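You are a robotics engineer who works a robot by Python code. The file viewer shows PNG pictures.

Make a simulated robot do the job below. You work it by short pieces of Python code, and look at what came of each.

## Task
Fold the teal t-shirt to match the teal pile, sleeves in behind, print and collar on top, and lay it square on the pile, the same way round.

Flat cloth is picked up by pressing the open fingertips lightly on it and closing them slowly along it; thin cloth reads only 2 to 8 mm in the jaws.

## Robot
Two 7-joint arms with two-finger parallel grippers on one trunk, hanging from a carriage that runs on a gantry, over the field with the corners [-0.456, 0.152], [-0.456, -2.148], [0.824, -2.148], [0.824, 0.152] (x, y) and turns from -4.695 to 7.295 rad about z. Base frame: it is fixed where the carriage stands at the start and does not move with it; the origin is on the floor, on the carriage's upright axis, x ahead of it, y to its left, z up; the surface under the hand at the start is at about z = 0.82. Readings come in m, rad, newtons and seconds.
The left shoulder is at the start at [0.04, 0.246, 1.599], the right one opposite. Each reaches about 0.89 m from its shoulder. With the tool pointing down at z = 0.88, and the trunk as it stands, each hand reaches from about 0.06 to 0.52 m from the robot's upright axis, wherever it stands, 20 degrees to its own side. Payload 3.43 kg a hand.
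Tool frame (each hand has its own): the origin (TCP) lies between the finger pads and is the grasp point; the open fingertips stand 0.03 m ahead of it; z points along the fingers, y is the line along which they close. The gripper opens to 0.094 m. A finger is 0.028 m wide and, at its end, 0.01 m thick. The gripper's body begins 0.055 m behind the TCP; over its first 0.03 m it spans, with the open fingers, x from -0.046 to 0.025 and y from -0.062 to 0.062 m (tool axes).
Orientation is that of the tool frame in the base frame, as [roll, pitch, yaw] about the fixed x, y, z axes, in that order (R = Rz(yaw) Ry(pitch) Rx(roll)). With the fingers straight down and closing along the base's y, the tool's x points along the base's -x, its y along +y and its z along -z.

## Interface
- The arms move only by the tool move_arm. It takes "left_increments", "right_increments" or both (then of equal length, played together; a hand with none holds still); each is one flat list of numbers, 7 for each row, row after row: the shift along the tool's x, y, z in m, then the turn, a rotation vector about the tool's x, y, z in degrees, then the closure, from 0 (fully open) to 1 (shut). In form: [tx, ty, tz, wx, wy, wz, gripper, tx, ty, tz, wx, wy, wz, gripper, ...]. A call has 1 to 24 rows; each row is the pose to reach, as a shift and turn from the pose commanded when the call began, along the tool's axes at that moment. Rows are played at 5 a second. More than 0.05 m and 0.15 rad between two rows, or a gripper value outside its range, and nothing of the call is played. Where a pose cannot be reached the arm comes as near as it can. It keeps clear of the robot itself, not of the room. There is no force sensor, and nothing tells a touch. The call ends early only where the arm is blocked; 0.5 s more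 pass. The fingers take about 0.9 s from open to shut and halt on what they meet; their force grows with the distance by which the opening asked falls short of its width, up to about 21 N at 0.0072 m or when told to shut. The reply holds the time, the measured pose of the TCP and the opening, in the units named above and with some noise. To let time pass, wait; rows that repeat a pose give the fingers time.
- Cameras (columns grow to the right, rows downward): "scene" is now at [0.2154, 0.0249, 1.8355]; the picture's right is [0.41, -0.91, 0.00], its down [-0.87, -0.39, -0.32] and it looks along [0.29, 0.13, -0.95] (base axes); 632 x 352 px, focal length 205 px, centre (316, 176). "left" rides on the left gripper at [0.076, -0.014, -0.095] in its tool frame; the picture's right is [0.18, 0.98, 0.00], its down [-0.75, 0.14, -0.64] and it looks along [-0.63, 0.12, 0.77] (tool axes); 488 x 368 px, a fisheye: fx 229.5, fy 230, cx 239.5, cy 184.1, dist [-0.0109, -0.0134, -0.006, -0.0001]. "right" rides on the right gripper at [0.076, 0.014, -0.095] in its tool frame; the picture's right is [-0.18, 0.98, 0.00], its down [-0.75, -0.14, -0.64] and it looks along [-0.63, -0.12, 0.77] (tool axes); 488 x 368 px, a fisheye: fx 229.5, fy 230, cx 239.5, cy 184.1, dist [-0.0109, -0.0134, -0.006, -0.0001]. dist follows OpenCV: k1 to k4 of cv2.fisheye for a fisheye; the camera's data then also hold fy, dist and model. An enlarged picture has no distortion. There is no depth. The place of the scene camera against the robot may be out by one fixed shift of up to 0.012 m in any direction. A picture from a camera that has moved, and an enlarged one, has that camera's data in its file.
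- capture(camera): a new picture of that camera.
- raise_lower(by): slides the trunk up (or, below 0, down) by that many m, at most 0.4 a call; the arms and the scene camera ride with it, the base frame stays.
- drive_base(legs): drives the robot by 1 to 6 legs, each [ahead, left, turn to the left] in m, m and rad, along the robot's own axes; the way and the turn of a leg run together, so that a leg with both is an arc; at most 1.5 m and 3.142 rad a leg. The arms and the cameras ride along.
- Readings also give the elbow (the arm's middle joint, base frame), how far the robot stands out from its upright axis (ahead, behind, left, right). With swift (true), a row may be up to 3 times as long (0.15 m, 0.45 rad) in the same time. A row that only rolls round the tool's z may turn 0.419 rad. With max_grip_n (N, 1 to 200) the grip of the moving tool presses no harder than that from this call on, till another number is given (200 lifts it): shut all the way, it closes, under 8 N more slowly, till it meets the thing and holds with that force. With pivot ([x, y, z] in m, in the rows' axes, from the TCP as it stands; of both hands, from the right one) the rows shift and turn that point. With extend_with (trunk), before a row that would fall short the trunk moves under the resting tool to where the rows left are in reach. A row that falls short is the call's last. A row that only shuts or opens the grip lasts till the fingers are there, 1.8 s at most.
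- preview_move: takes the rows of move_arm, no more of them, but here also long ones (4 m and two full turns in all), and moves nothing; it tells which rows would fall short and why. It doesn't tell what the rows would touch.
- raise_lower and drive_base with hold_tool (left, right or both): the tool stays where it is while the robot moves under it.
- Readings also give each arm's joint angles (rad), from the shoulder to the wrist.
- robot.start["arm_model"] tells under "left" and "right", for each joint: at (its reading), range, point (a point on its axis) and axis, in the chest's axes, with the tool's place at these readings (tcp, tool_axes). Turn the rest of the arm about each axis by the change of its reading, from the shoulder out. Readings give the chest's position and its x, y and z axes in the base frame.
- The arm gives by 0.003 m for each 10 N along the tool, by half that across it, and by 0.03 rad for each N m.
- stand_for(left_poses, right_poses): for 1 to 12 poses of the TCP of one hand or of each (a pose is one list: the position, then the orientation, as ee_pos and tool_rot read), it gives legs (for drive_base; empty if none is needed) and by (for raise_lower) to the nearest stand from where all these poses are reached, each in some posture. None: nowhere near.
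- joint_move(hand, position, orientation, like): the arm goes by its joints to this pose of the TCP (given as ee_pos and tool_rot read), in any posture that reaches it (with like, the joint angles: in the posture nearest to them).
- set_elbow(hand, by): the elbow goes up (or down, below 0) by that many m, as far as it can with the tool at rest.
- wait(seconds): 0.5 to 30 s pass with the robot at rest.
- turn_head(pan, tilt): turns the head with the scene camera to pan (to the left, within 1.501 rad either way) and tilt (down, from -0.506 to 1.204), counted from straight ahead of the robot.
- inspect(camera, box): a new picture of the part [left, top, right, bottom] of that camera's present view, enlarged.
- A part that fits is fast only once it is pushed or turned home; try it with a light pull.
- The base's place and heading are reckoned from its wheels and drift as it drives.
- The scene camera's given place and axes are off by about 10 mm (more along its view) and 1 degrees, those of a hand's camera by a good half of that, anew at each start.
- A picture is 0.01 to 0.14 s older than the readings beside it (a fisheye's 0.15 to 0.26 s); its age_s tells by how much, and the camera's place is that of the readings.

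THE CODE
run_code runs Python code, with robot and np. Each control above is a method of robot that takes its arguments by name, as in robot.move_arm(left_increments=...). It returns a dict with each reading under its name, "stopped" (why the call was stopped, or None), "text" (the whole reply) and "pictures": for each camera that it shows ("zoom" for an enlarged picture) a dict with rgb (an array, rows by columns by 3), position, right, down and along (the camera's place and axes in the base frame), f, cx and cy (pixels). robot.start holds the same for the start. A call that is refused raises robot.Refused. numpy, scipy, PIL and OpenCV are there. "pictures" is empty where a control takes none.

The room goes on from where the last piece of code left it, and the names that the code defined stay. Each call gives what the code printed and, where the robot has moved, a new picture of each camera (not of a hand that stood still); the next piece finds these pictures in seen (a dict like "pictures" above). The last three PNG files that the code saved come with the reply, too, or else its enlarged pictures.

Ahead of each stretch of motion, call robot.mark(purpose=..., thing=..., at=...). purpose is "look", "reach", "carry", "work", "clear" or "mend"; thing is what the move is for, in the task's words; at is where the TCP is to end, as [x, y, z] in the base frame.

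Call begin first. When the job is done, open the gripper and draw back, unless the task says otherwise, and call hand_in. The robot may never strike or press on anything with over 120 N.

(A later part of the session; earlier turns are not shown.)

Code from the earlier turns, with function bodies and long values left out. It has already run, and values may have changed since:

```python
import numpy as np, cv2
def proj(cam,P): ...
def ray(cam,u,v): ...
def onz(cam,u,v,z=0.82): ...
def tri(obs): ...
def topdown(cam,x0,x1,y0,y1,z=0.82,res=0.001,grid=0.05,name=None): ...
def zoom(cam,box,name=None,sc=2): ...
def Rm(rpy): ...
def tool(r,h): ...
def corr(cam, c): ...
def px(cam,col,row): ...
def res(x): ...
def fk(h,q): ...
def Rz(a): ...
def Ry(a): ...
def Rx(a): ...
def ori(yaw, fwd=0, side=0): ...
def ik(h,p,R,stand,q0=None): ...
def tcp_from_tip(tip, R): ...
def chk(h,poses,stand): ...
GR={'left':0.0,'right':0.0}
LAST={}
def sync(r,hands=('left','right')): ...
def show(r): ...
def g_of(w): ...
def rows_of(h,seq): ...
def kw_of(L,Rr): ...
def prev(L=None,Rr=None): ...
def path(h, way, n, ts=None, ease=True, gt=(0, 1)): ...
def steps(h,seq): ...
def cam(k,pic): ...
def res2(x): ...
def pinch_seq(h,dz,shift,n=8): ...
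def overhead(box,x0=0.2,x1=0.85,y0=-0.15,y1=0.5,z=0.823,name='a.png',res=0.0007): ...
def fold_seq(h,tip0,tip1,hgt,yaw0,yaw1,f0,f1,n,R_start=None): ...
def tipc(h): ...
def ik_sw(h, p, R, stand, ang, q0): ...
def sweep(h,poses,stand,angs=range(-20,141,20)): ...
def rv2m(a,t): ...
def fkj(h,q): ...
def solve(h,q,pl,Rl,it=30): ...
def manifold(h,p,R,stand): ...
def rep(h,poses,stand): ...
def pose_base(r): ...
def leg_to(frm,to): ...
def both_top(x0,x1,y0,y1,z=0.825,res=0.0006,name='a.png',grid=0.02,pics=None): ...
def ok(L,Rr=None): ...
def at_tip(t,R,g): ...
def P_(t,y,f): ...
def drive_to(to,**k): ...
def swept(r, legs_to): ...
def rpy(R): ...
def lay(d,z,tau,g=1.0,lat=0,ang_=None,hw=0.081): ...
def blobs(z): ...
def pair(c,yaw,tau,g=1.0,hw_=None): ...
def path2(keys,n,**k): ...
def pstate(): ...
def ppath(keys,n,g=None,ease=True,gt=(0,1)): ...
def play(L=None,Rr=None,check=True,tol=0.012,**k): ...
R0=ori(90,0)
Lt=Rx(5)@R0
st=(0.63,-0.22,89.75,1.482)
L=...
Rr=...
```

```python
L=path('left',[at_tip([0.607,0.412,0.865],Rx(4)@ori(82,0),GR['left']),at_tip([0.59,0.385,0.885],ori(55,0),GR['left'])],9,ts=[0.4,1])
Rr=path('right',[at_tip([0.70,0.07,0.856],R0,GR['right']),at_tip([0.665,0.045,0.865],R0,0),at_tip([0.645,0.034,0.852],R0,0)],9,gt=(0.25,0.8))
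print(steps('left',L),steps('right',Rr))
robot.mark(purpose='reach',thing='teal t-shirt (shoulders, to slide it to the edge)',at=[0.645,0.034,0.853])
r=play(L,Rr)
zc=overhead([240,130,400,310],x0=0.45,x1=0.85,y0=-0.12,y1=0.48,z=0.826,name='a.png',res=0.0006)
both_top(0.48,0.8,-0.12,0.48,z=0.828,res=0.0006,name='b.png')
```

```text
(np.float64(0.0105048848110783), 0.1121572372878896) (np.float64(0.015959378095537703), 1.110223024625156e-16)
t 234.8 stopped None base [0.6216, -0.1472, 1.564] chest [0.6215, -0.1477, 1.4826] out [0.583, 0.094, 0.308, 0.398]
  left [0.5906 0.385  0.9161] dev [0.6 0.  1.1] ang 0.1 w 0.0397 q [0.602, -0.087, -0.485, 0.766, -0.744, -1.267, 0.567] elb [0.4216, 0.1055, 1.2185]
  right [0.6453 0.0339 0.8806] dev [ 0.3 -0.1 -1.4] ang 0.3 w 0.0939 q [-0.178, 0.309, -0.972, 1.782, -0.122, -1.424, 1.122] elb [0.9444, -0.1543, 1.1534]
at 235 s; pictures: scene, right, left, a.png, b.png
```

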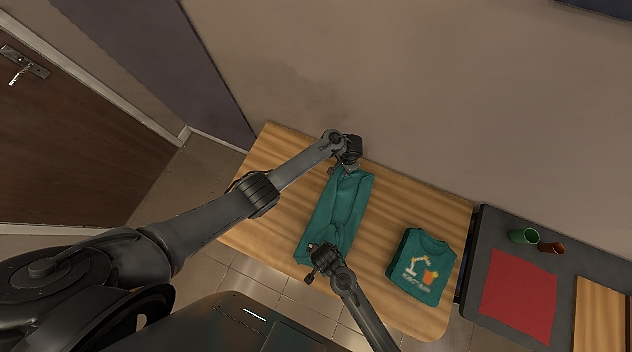

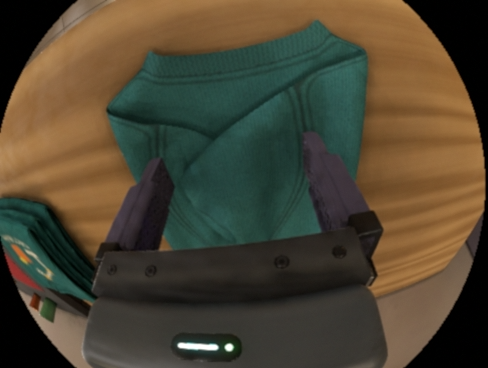

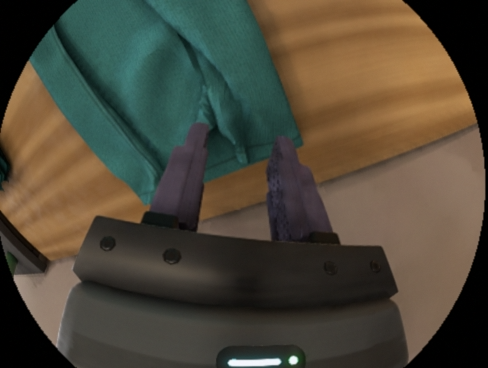

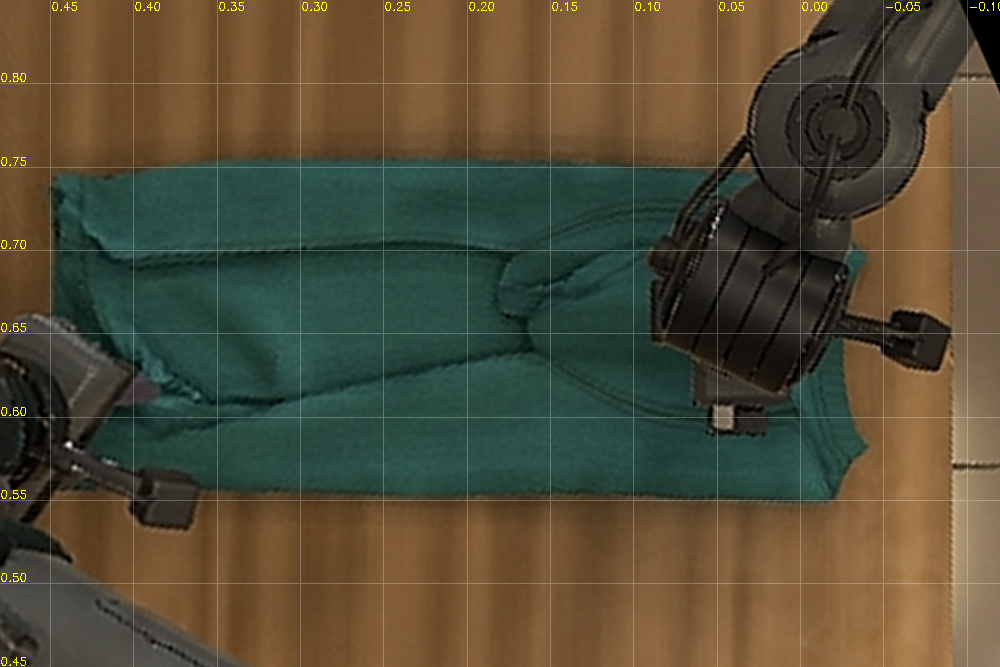

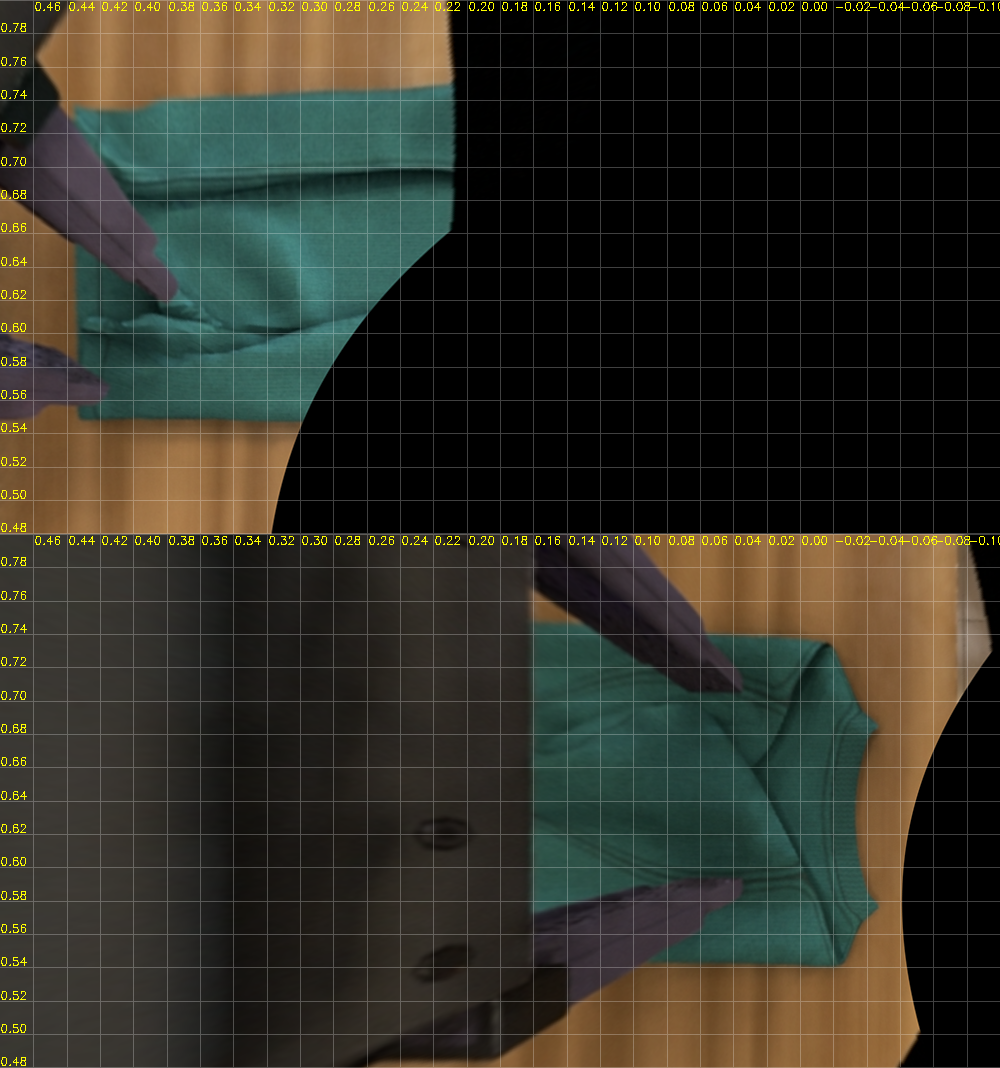

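```python
Rr=path('right',[at_tip([0.641,0.034,0.8235],R0,0)],4)
p0=np.array([0.641,0.034,0.8235]); n=9
for i in range(1,n+1):
    u=i/n; t=0.45*u+0.55*(3*u*u-2*u**3)
    Rr.append(at_tip(p0+t*np.array([0.002,-0.10,0]),R0,0))
L=path('left',[at_tip([0.567,0.33,0.87],ori(0,0),GR['left'])],len(Rr))
print(steps('left',L),steps('right',Rr))
robot.mark(purpose='work',thing='teal t-shirt (slide shoulders over the table edge)',at=Rr[-1][0].tolist())
r=play(L,Rr)
zc=overhead([240,130,400,320],x0=0.45,x1=0.85,y0=-0.2,y1=0.42,z=0.826,name='a.png',res=0.0006)
both_top(0.48,0.8,-0.2,0.42,z=0.826,res=0.0006,name='b.png')
```

```text
(np.float64(0.006021444059677977), 0.0940269323013422) (np.float64(0.01413176926480273), 2.220446049250313e-16)
t 237.9 stopped None base [0.6216, -0.1472, 1.564] chest [0.6215, -0.1475, 1.4826] out [0.525, 0.094, 0.332, 0.425]
  left [0.5686 0.3288 0.9012] dev [ 1.6 -1.2  1.2] ang 0.4 w 0.0397 q [0.56, 0.072, -0.716, 0.956, -1.103, -1.119, 0.108] elb [0.3734, 0.0931, 1.208]
  right [ 0.6437 -0.0632  0.8542] dev [0.7 2.8 0.7] ang 0.5 w 0.0939 q [-0.11, 0.421, -1.365, 1.759, 0.131, -1.321, 1.251] elb [0.9775, -0.139, 1.1623]
at 238 s; pictures: scene, right, left, a.png, b.png
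```

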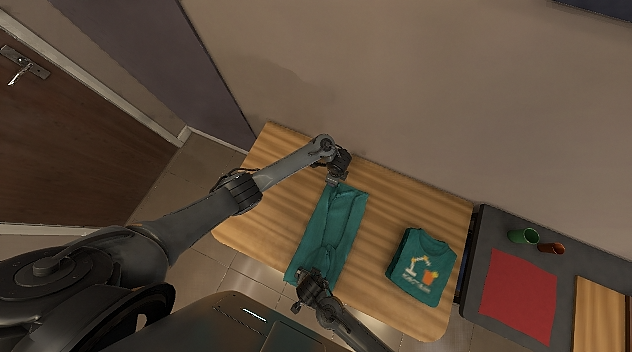

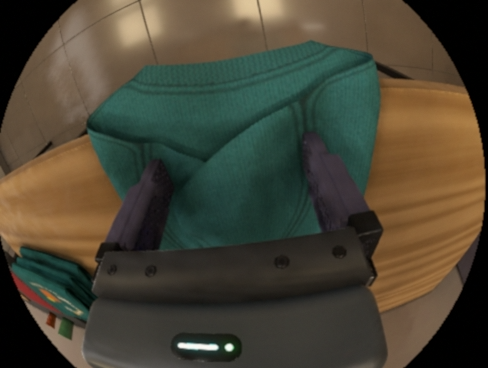

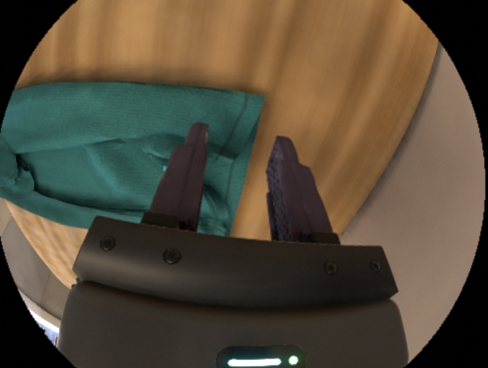

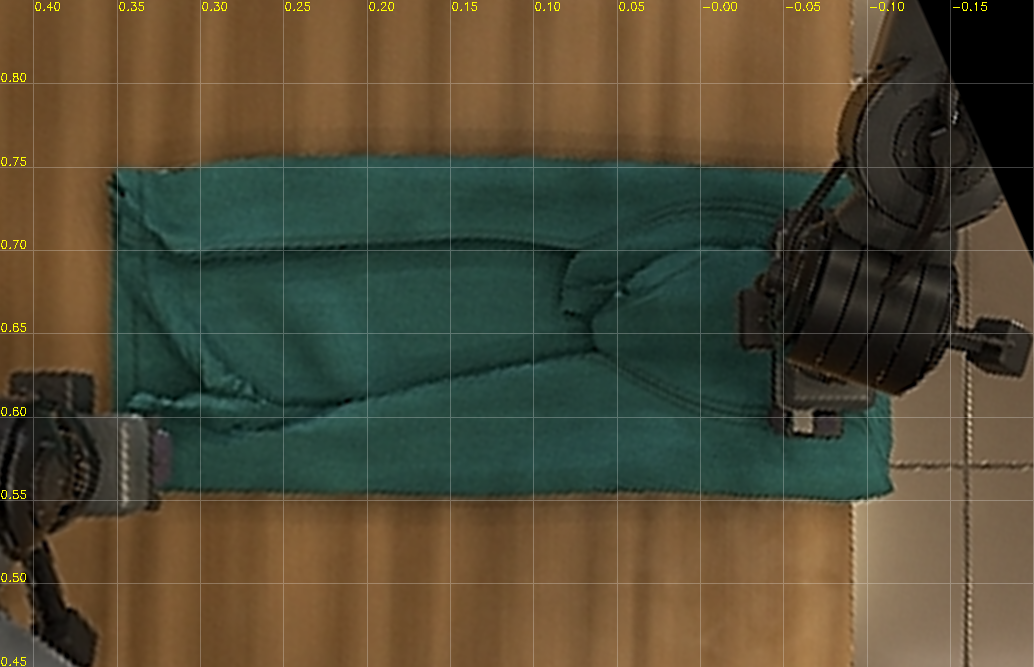

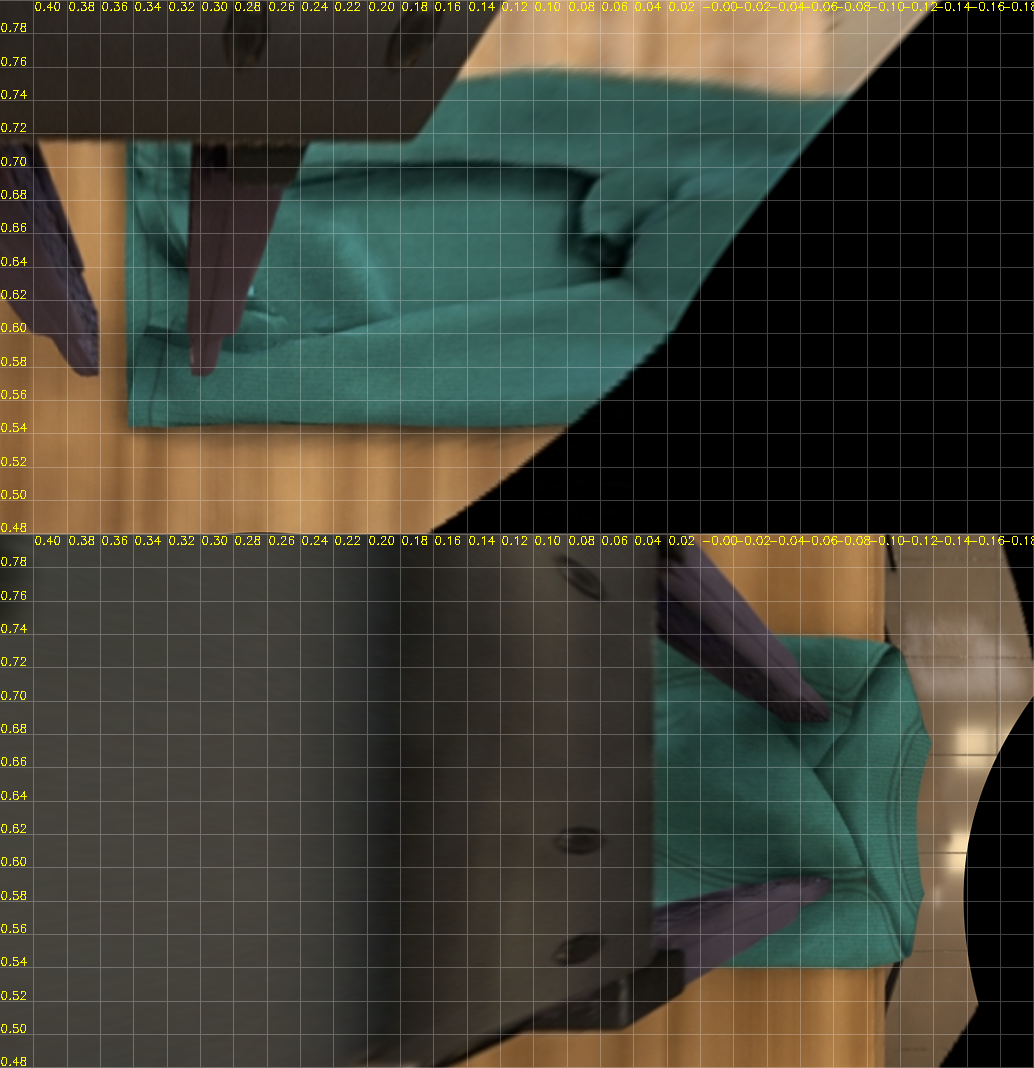

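```python
Rr=path('right',[at_tip([0.643,-0.077,0.8235],R0,0)],2,ease=False)
r=play(None,Rr)
zoom('right',[60,10,420,240],'c.png')
g=g_of(0.04)
tl,tr=pair([0.6425,0.317,0.848],0,-5,g,0.0735)
Rr=path('right',[at_tip([0.645,-0.07,0.862],ori(92,0),0),at_tip([0.70,0.12,0.895],ori(135,0),g),tr],17,ts=[0.15,0.57,1],gt=(0.2,0.7))
L=path('left',[tl],17)
print(steps('left',L),steps('right',Rr)); prev(L,Rr)
```

```text
t 238.6 stopped None base [0.6216, -0.1472, 1.564] chest [0.6216, -0.1475, 1.4826] out [0.525, 0.094, 0.332, 0.425]
  left [0.5687 0.3287 0.9011] dev [ 1.7 -1.3  1.1] ang 0.5 w 0.0397 q [0.56, 0.072, -0.714, 0.955, -1.103, -1.119, 0.108] elb [0.3734, 0.0931, 1.208]
  right [ 0.6417 -0.0739  0.8533] dev [-1.3  3.1 -0.2] ang 0.5 w 0.0939 q [-0.099, 0.426, -1.41, 1.761, 0.162, -1.321, 1.265] elb [0.9806, -0.1369, 1.1605]
(np.float64(0.0018371088626376606), 0.006540100046654908) (np.float64(0.04472556017825981), 0.13460167005430243)
every row is in reach
at 239 s; pictures: scene, right, c.png
```

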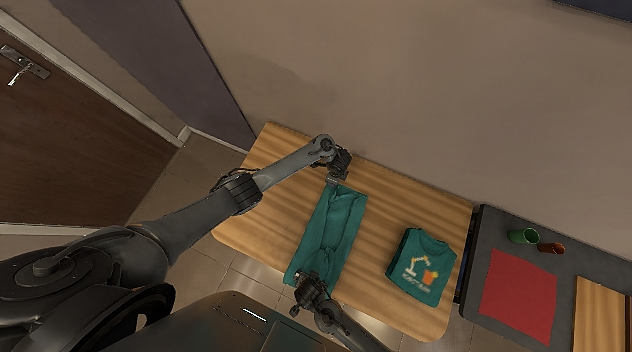

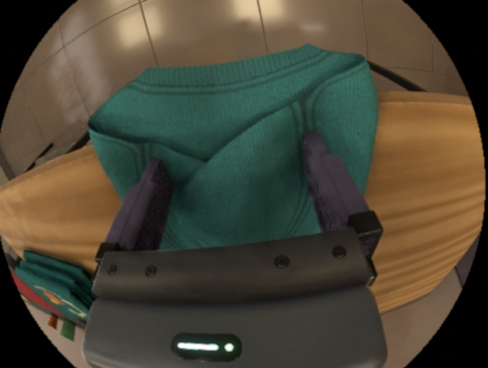

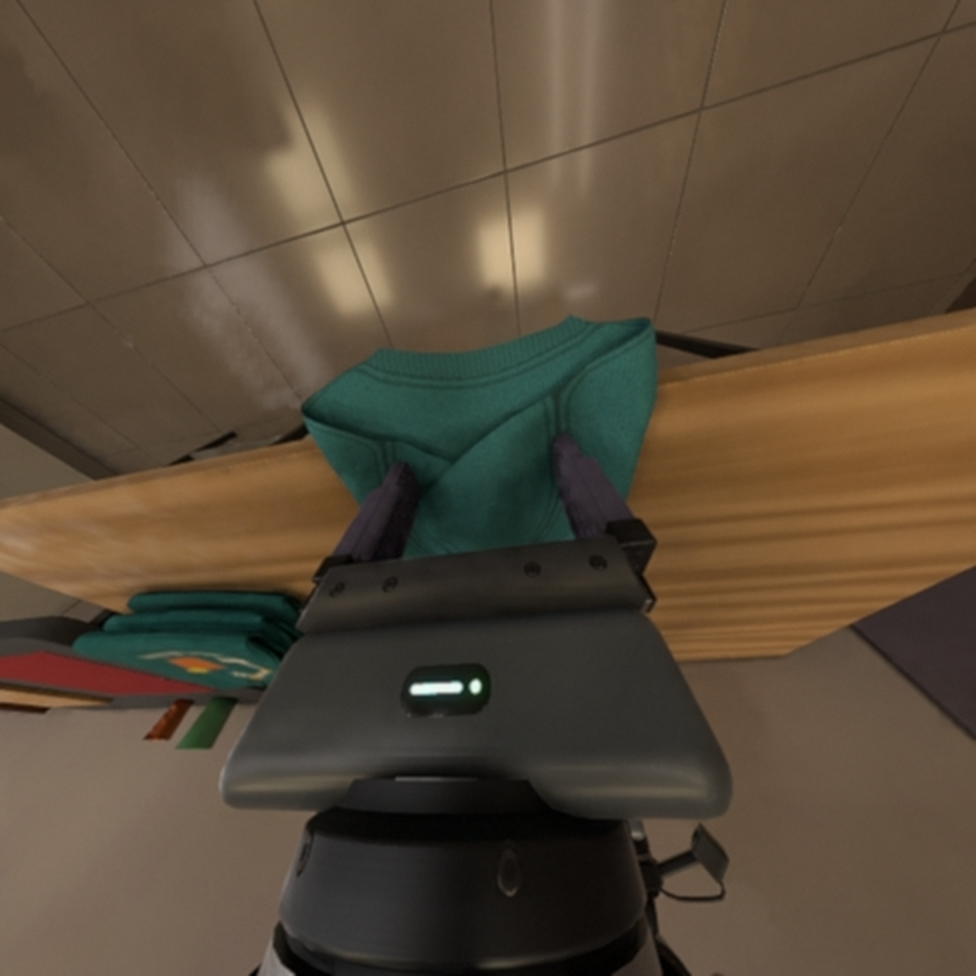

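```python
robot.mark(purpose='reach',thing='teal t-shirt (hem corners)',at=[0.6425,0.32,0.852])
r=play(L,Rr)
zc=overhead([240,130,400,320],x0=0.45,x1=0.85,y0=-0.2,y1=0.42,z=0.826,name='a.png',res=0.0006)
both_top(0.52,0.78,0.2,0.40,z=0.824,res=0.0004,name='b.png',grid=0.01)
```

```text
t 243.7 stopped None base [0.6216, -0.1472, 1.564] chest [0.6214, -0.1494, 1.4826] out [0.54, 0.094, 0.317, 0.308]
  left [0.5699 0.3177 0.8774] dev [ 0.9 -1.9 -0.5] ang 0.2 w 0.0397 q [0.593, 0.019, -0.705, 0.782, -1.084, -1.075, 0.042] elb [0.3877, 0.1028, 1.2121]
  right [0.7161 0.3191 0.8754] dev [ 0.1 -0.5 -2.5] ang 0.2 w 0.0399 q [0.382, 0.0, -0.349, 0.974, -0.798, -1.354, -0.473] elb [0.8564, 0.0456, 1.1801]
at 244 s; pictures: scene, right, left, a.png, b.png
```

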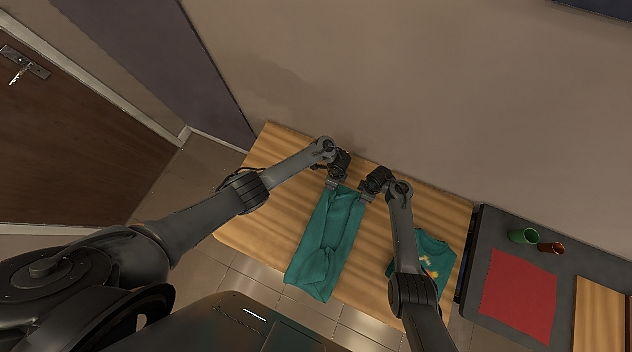

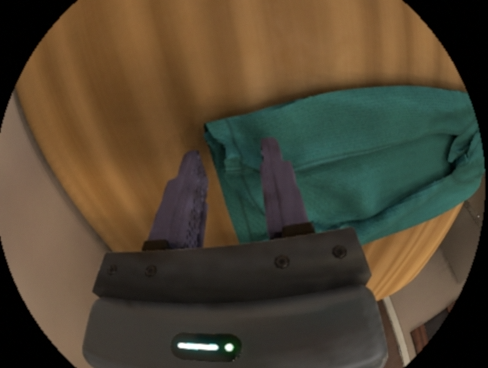

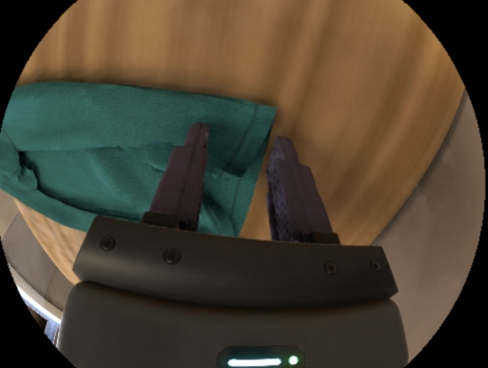

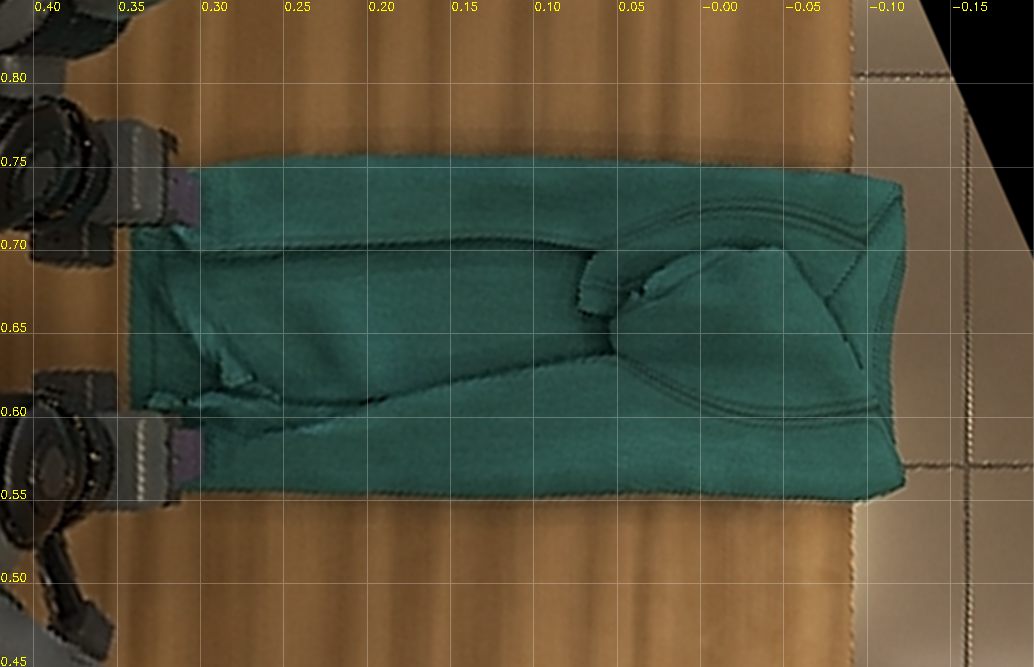

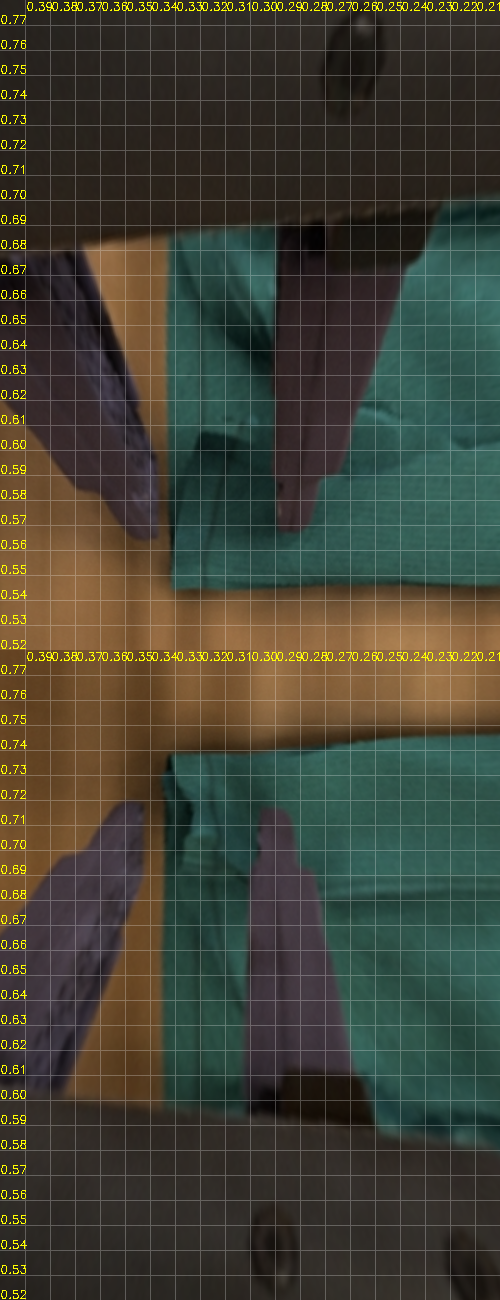

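```python
g=GR['left']
tl,tr=pair([0.642,0.3205,0.8212],0,-5,g,0.0735)
L=path('left',[tl],4); Rr=path('right',[tr],4)
r=play(L,Rr)
print([round(r[h+'_ee_pos'][2]-0.03,4) for h in('left','right')])
L=pinch_seq('left',0,[0,-0.016,-0.0005],n=8); Rr=pinch_seq('right',0,[0,-0.016,-0.0005],n=8)
r=play(L,Rr)
print([round(r[h+'_ee_pos'][2]-0.03,4) for h in('left','right')])
zoom('left',[130,50,350,230],'b.png'); zoom('right',[120,60,340,240],'c.png')
```

```text
t 244.8 stopped None base [0.6216, -0.1473, 1.564] chest [0.6216, -0.1495, 1.4829] out [0.543, 0.094, 0.316, 0.311]
  left [0.5685 0.3205 0.8532] dev [ 0.  -2.6  2.1] ang 0.2 w 0.0396 q [0.623, -0.01, -0.757, 0.644, -0.946, -0.99, -0.077] elb [0.4013, 0.1091, 1.2227]
  right [0.7143 0.3228 0.8515] dev [-1.2 -0.3  0.4] ang 0.2 w 0.0391 q [0.429, 0.003, -0.422, 0.853, -0.714, -1.253, -0.513] elb [0.8571, 0.0566, 1.1862]
[0.8232, 0.8215]
t 252.4 stopped None base [0.6216, -0.1472, 1.564] chest [0.6214, -0.1487, 1.4832] out [0.53, 0.094, 0.318, 0.311]
  left [0.5694 0.3068 0.8534] dev [ 0.9 -0.3  2.8] ang 0.1 w 0.0074 q [0.574, 0.021, -0.761, 0.742, -0.986, -1.021, -0.019] elb [0.3913, 0.0921, 1.2116]
  right [0.7149 0.3108 0.8532] dev [-0.6  3.7  2.6] ang 0.4 w 0.0078 q [0.379, 0.017, -0.417, 0.932, -0.74, -1.278, -0.487] elb [0.8596, 0.0432, 1.1764]
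[0.8234, 0.8232]
at 252 s; pictures: scene, right, left, b.png, c.png
```

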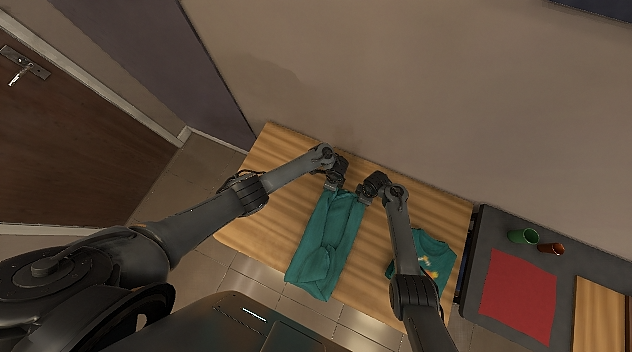

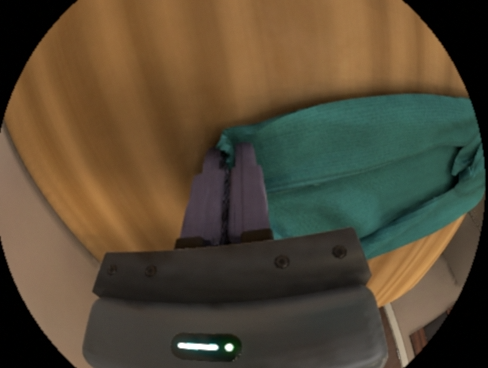

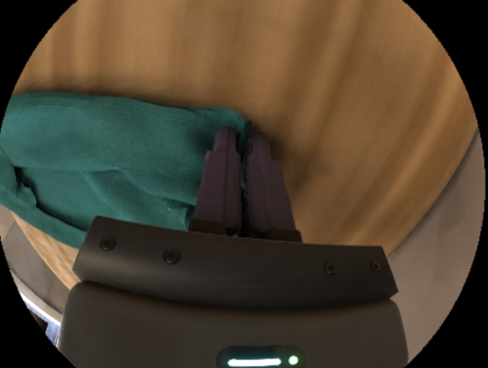

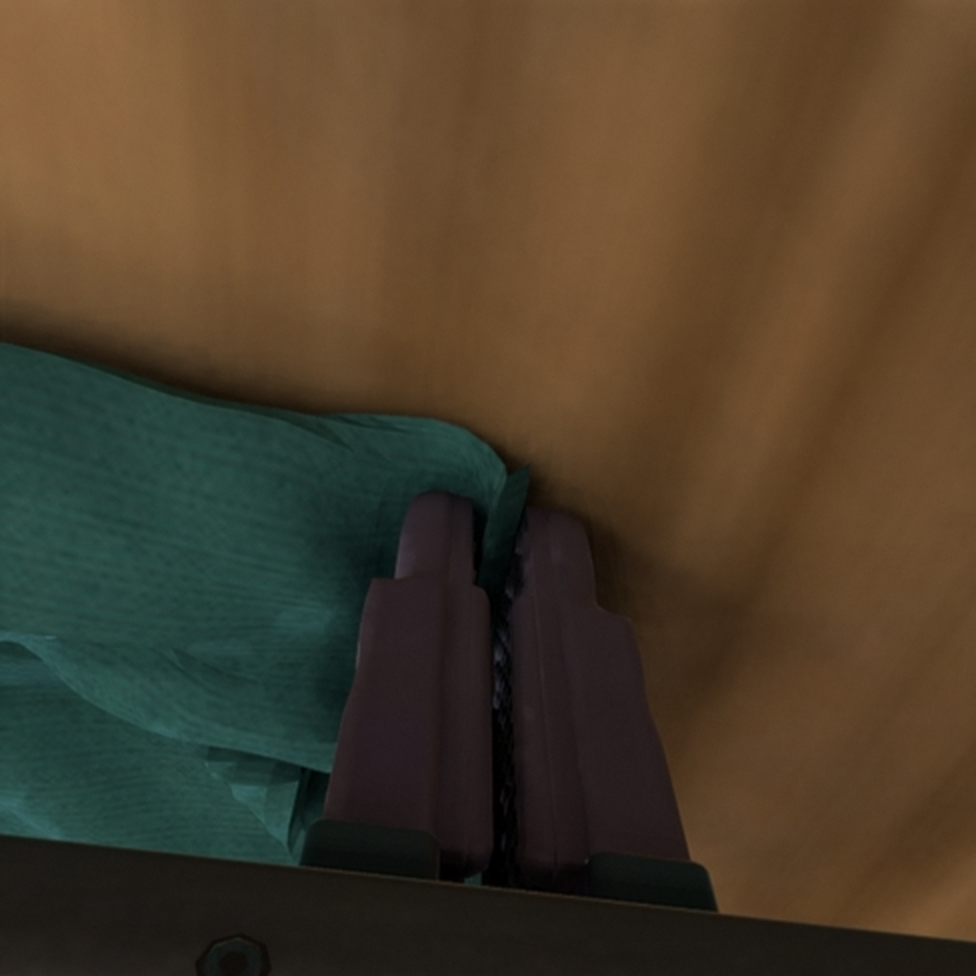

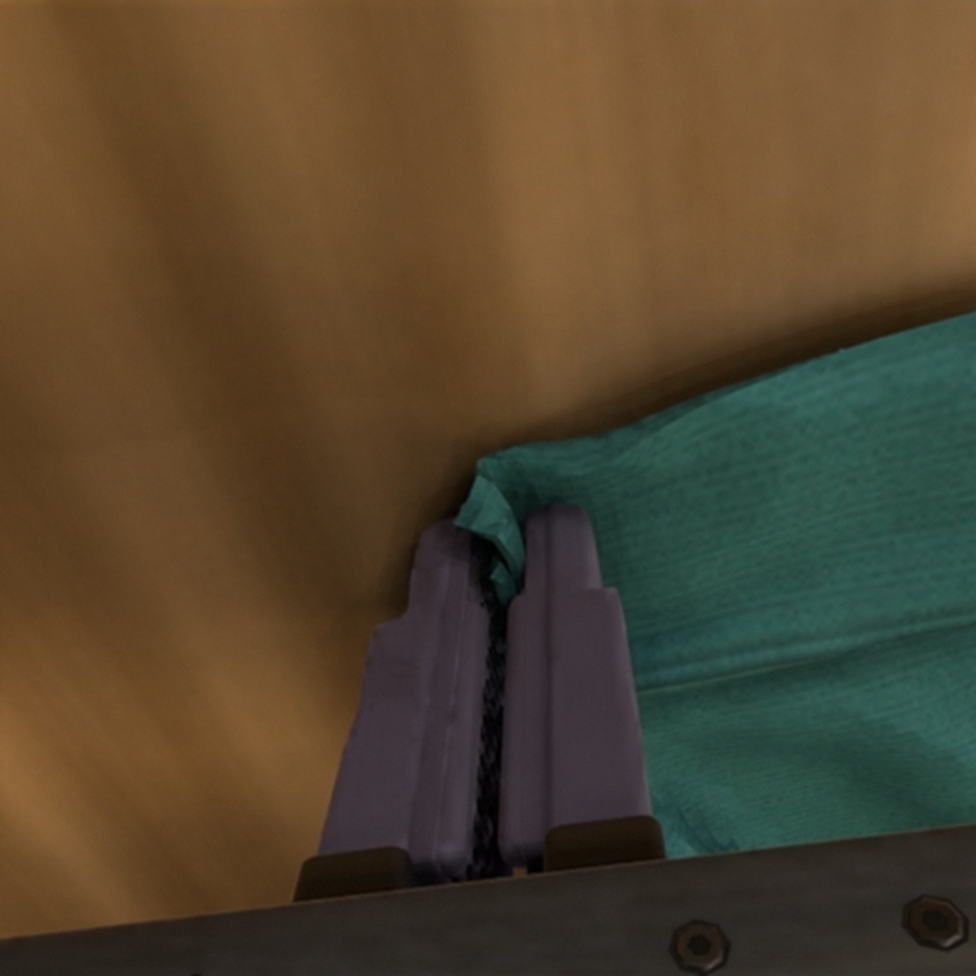

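```python
print(pstate())
def hem_arc(y_end,z_end,tau_end,hgt,n,x_end=0.641):
    k0=pstate(); L=[];Rr=[]
    for i in range(1,n+1):
        u=i/n; t=0.55*u+0.45*(3*u*u-2*u**3); a=np.pi*t; c=(1-np.cos(a))/2
        c=0.75*c+0.25*t
        tip=np.array([k0[0]*(1-c)+x_end*c,k0[1]*(1-c)+y_end*c,k0[2]*(1-c)+z_end*c+hgt*np.sin(a)])
        tau=k0[4]+(tau_end-k0[4])*np.clip(t*1.5,0,1)
        a_,b_=pair(tip,0,tau,1.0,k0[5]); L.append(a_); Rr.append(b_)
    return L,Rr
for te in (10,20,30,40):
    L,Rr=hem_arc(-0.095,0.858,te,0.155,22); print(te,steps('left',L)); prev(L,Rr)
st=(0.6215,-0.148,89.75,1.483)
L,Rr=hem_arc(-0.095,0.858,25,0.155,22)
for h,Q in(('left',L),('right',Rr)): rep(h,[Q[i][:2] for i in (7,11,15,21)],st)
```

```text
[np.float64(0.642), np.float64(0.3045), np.float64(0.8207000000000001), np.float64(0.0), np.float64(-5.0), np.float64(0.07350000000000001)]
10 (np.float64(0.03266231464524429), 0.02183300679617249)
every row is in reach
20 (np.float64(0.0330426146184717), 0.036388344660287474)
every row is in reach
30 (np.float64(0.033370356385969586), 0.0509436825244025)
every row is in reach
40 (np.float64(0.0336309815637931), 0.06549902038851747)
every row is in reach
left [0.57 0.19 1.  ] best margin 0.38 q [-0.06  0.23 -0.73  1.95  0.05 -1.63 -0.85] elbow [ 0.32 -0.1   1.15] y range -0.12..-0.01 q3 -1.3..-0.3
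left [0.57 0.06 1.02] best margin 0.29 q [ 0.79  0.41 -2.22  2.21  1.12 -1.71 -0.52] elbow [0.26 0.11 1.24] y range -0.15..0.14 q3 -2.4..-0.7
left [ 0.57 -0.05  0.98] best margin 0.28 q [-0.84  0.15 -1.    2.12  1.18 -0.57 -1.94] elbow [ 0.35 -0.35  1.24] y range -0.40..-0.28 q3 -1.3..-0.7
left [ 0.57 -0.11  0.89] best margin 0.41 q [-0.74  0.25 -1.08  1.76  1.05 -0.48 -1.47] elbow [ 0.32 -0.32  1.23] y range -0.40..-0.18 q3 -1.8..-0.5
right [0.72 0.19 1.  ] best margin 0.40 q [-0.16  0.23 -0.58  2.01 -0.04 -1.61 -0.92] elbow [ 0.93 -0.14  1.15] y range -0.14..-0.03 q3 -1.2..-0.2
right [0.71 0.06 1.02] best margin 0.23 q [ 0.84  0.49 -2.31  2.28  1.23 -1.64 -0.6 ] elbow [1.01 0.11 1.26] y range -0.16..0.13 q3 -2.4..-0.7
right [ 0.71 -0.05  0.98] best margin 0.28 q [ 0.65  0.49 -2.15  2.23 -0.52 -1.72  1.02] elbow [1.   0.07 1.22] y range -0.07..0.13 q3 -2.5..-1.5
right [ 0.71 -0.11  0.89] best margin 0.28 q [ 0.52  0.2  -2.28  1.81 -1.12 -1.65  1.81] elbow [0.91 0.04 1.18] y range 0.02..0.08 q3 -2.6..-2.2
at 252 s; pictures: scene
```

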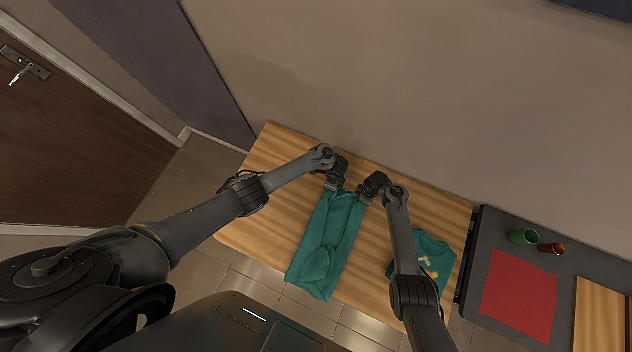

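```python
LL,RR=hem_arc(-0.085,0.868,22,0.152,22)
robot.mark(purpose='work',thing='teal t-shirt (fold hem up to the collar)',at=((LL[-1][0]+RR[-1][0])/2).tolist())
r=play(LL[:6],RR[:6])
zc=zoom('scene',[260,150,400,320],'a.png')
```

```text
t 254.8 stopped None base [0.6216, -0.1472, 1.564] chest [0.6209, -0.1476, 1.4823] out [0.438, 0.094, 0.308, 0.305]
  left [0.569  0.2425 0.9605] dev [0.7 0.1 1.3] ang 0.3 w 0.004 q [0.134, -0.089, -0.264, 1.503, -1.48, -1.641, 0.183] elb [0.4125, -0.0314, 1.1538]
  right [0.7128 0.2455 0.9577] dev [-2.5  3.1 -1.5] ang 0.2 w 0.006 q [0.016, -0.026, -0.237, 1.651, -0.984, -1.621, -0.358] elb [0.8516, -0.0723, 1.1424]
at 255 s; pictures: scene, right, left, a.png
```

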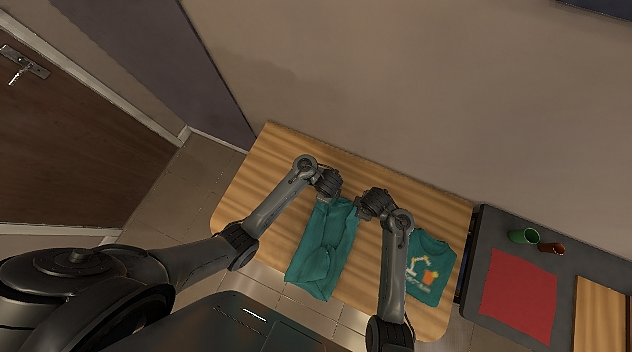

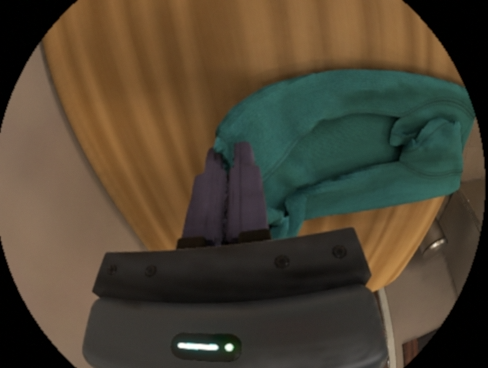

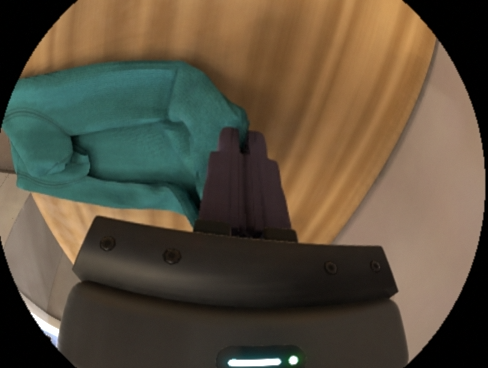

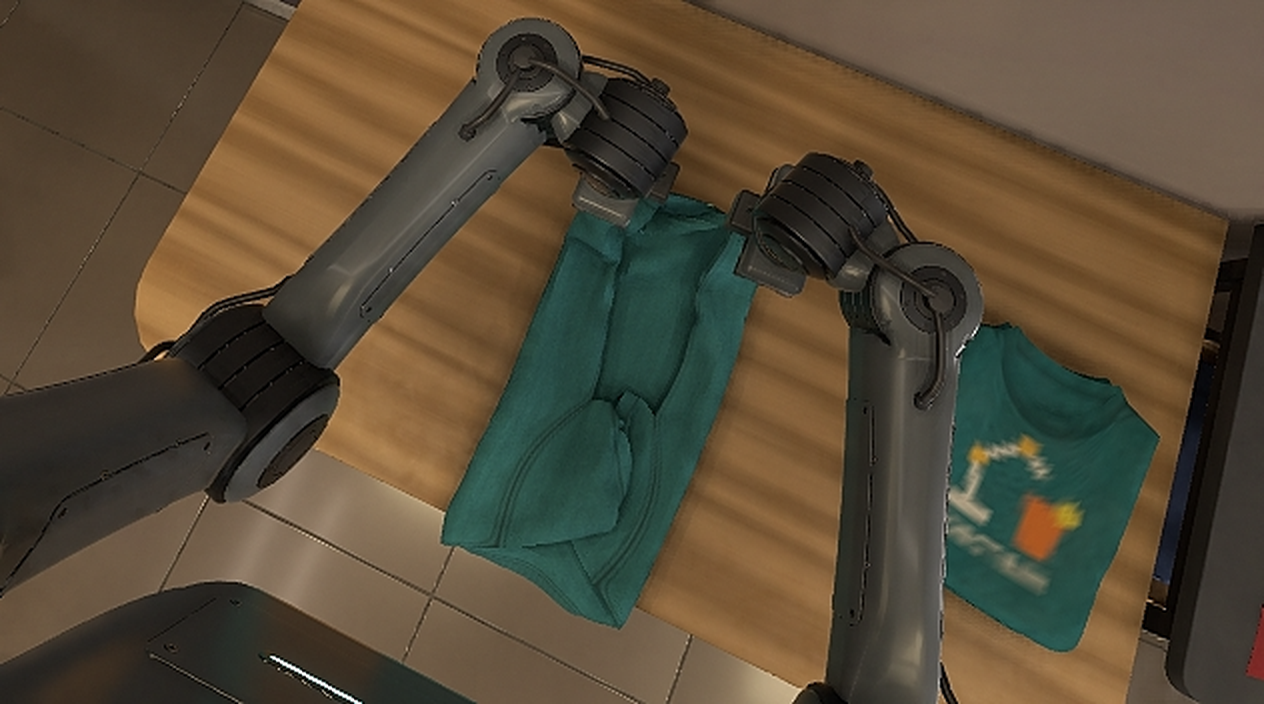

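```python
r=play(LL[6:],RR[6:])
zc=overhead([240,130,400,320],x0=0.45,x1=0.85,y0=-0.2,y1=0.25,z=0.832,name='a.png',res=0.0006)
both_top(0.50,0.78,-0.18,0.16,z=0.832,res=0.0005,name='b.png',grid=0.02)
```

```text
t 258.6 stopped None base [0.6216, -0.1472, 1.564] chest [0.6212, -0.1479, 1.4831] out [0.278, 0.094, 0.361, 0.374]
  left [ 0.5707 -0.0981  0.8955] dev [ 3.2 -1.9 -0.3] ang 0.2 w 0.0038 q [0.457, 0.218, -2.098, 1.817, -1.117, -1.618, 1.639] elb [0.3302, 0.0271, 1.1765]
  right [ 0.7154 -0.0962  0.8926] dev [ 0.9  0.  -3.2] ang 0.1 w 0.006 q [0.545, 0.241, -2.225, 1.866, -1.175, -1.592, 1.805] elb [0.9225, 0.0468, 1.1893]
at 259 s; pictures: scene, right, left, a.png, b.png
```

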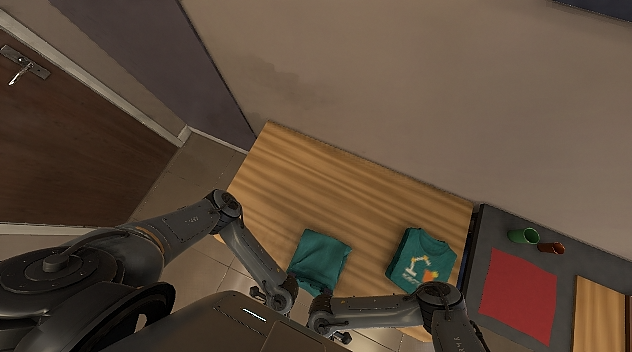

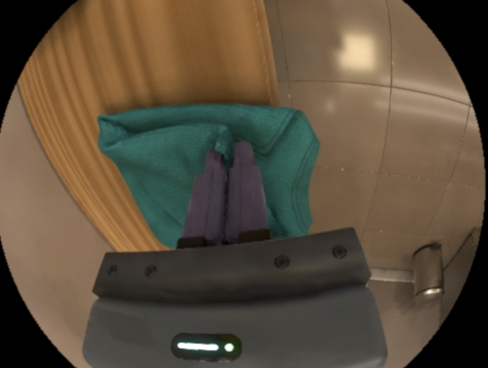

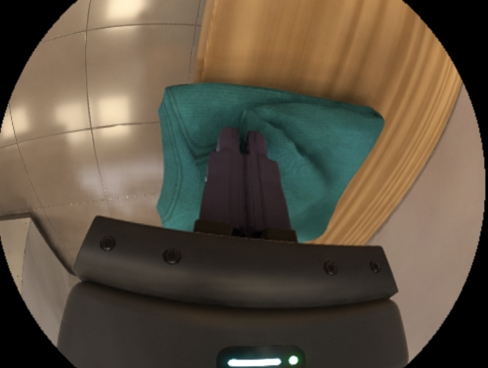

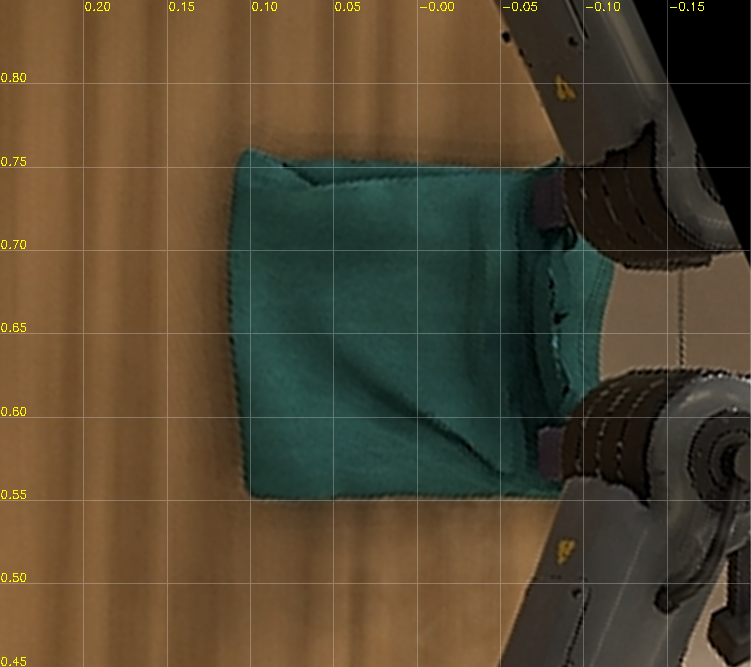

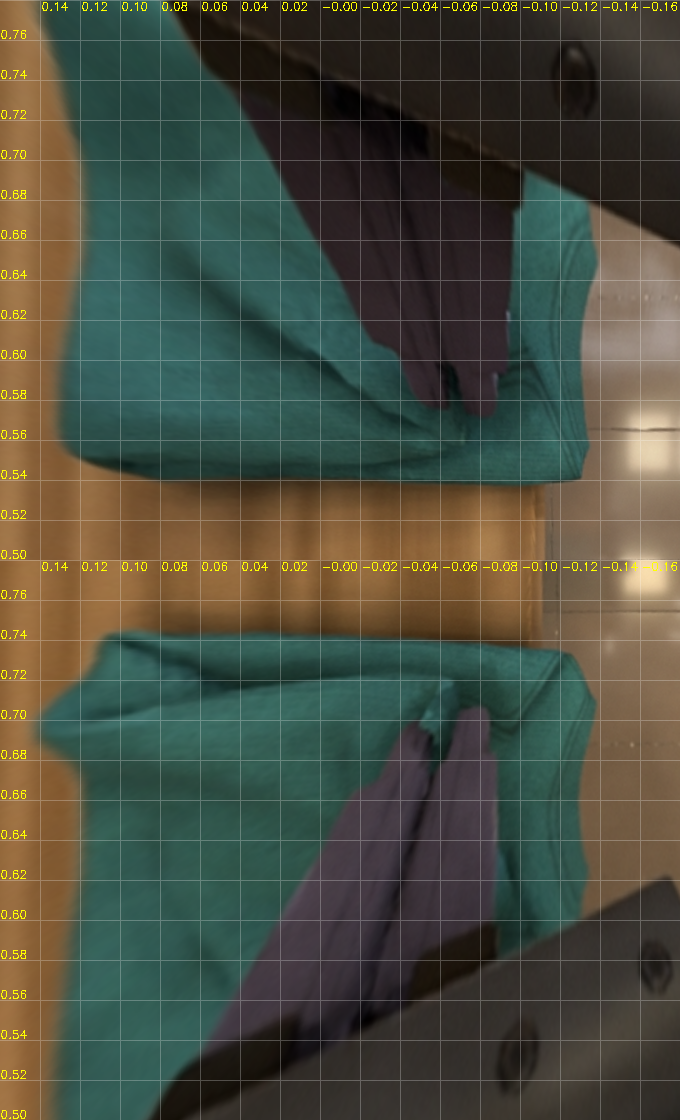

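```python
L,Rr=ppath([[0.641,-0.10,0.854,0,24],[0.641,-0.111,0.841,0,25]],5)
r=play(L,Rr)
zc=overhead([240,130,400,320],x0=0.45,x1=0.85,y0=-0.2,y1=0.25,z=0.838,name='a.png',res=0.0006)
zoom('left',[100,50,420,260],'b.png'); zoom('right',[60,50,380,260],'c.png')
```

```text
t 260.9 stopped None base [0.6216, -0.1472, 1.564] chest [0.6211, -0.1478, 1.4831] out [0.271, 0.115, 0.325, 0.334]
  left [ 0.57  -0.126  0.868] dev [ 2.5 -2.3 -0.2] ang 0.3 w 0.0038 q [0.45, 0.098, -2.269, 1.681, -1.038, -1.63, 1.737] elb [0.3656, 0.0225, 1.1697]
  right [ 0.7144 -0.1233  0.8654] dev [-0.1  0.4 -2.8] ang 0.2 w 0.006 q [0.52, 0.12, -2.381, 1.733, -1.094, -1.604, 1.895] elb [0.8889, 0.0407, 1.1757]
at 261 s; pictures: scene, right, left, a.png, b.png, c.png
```

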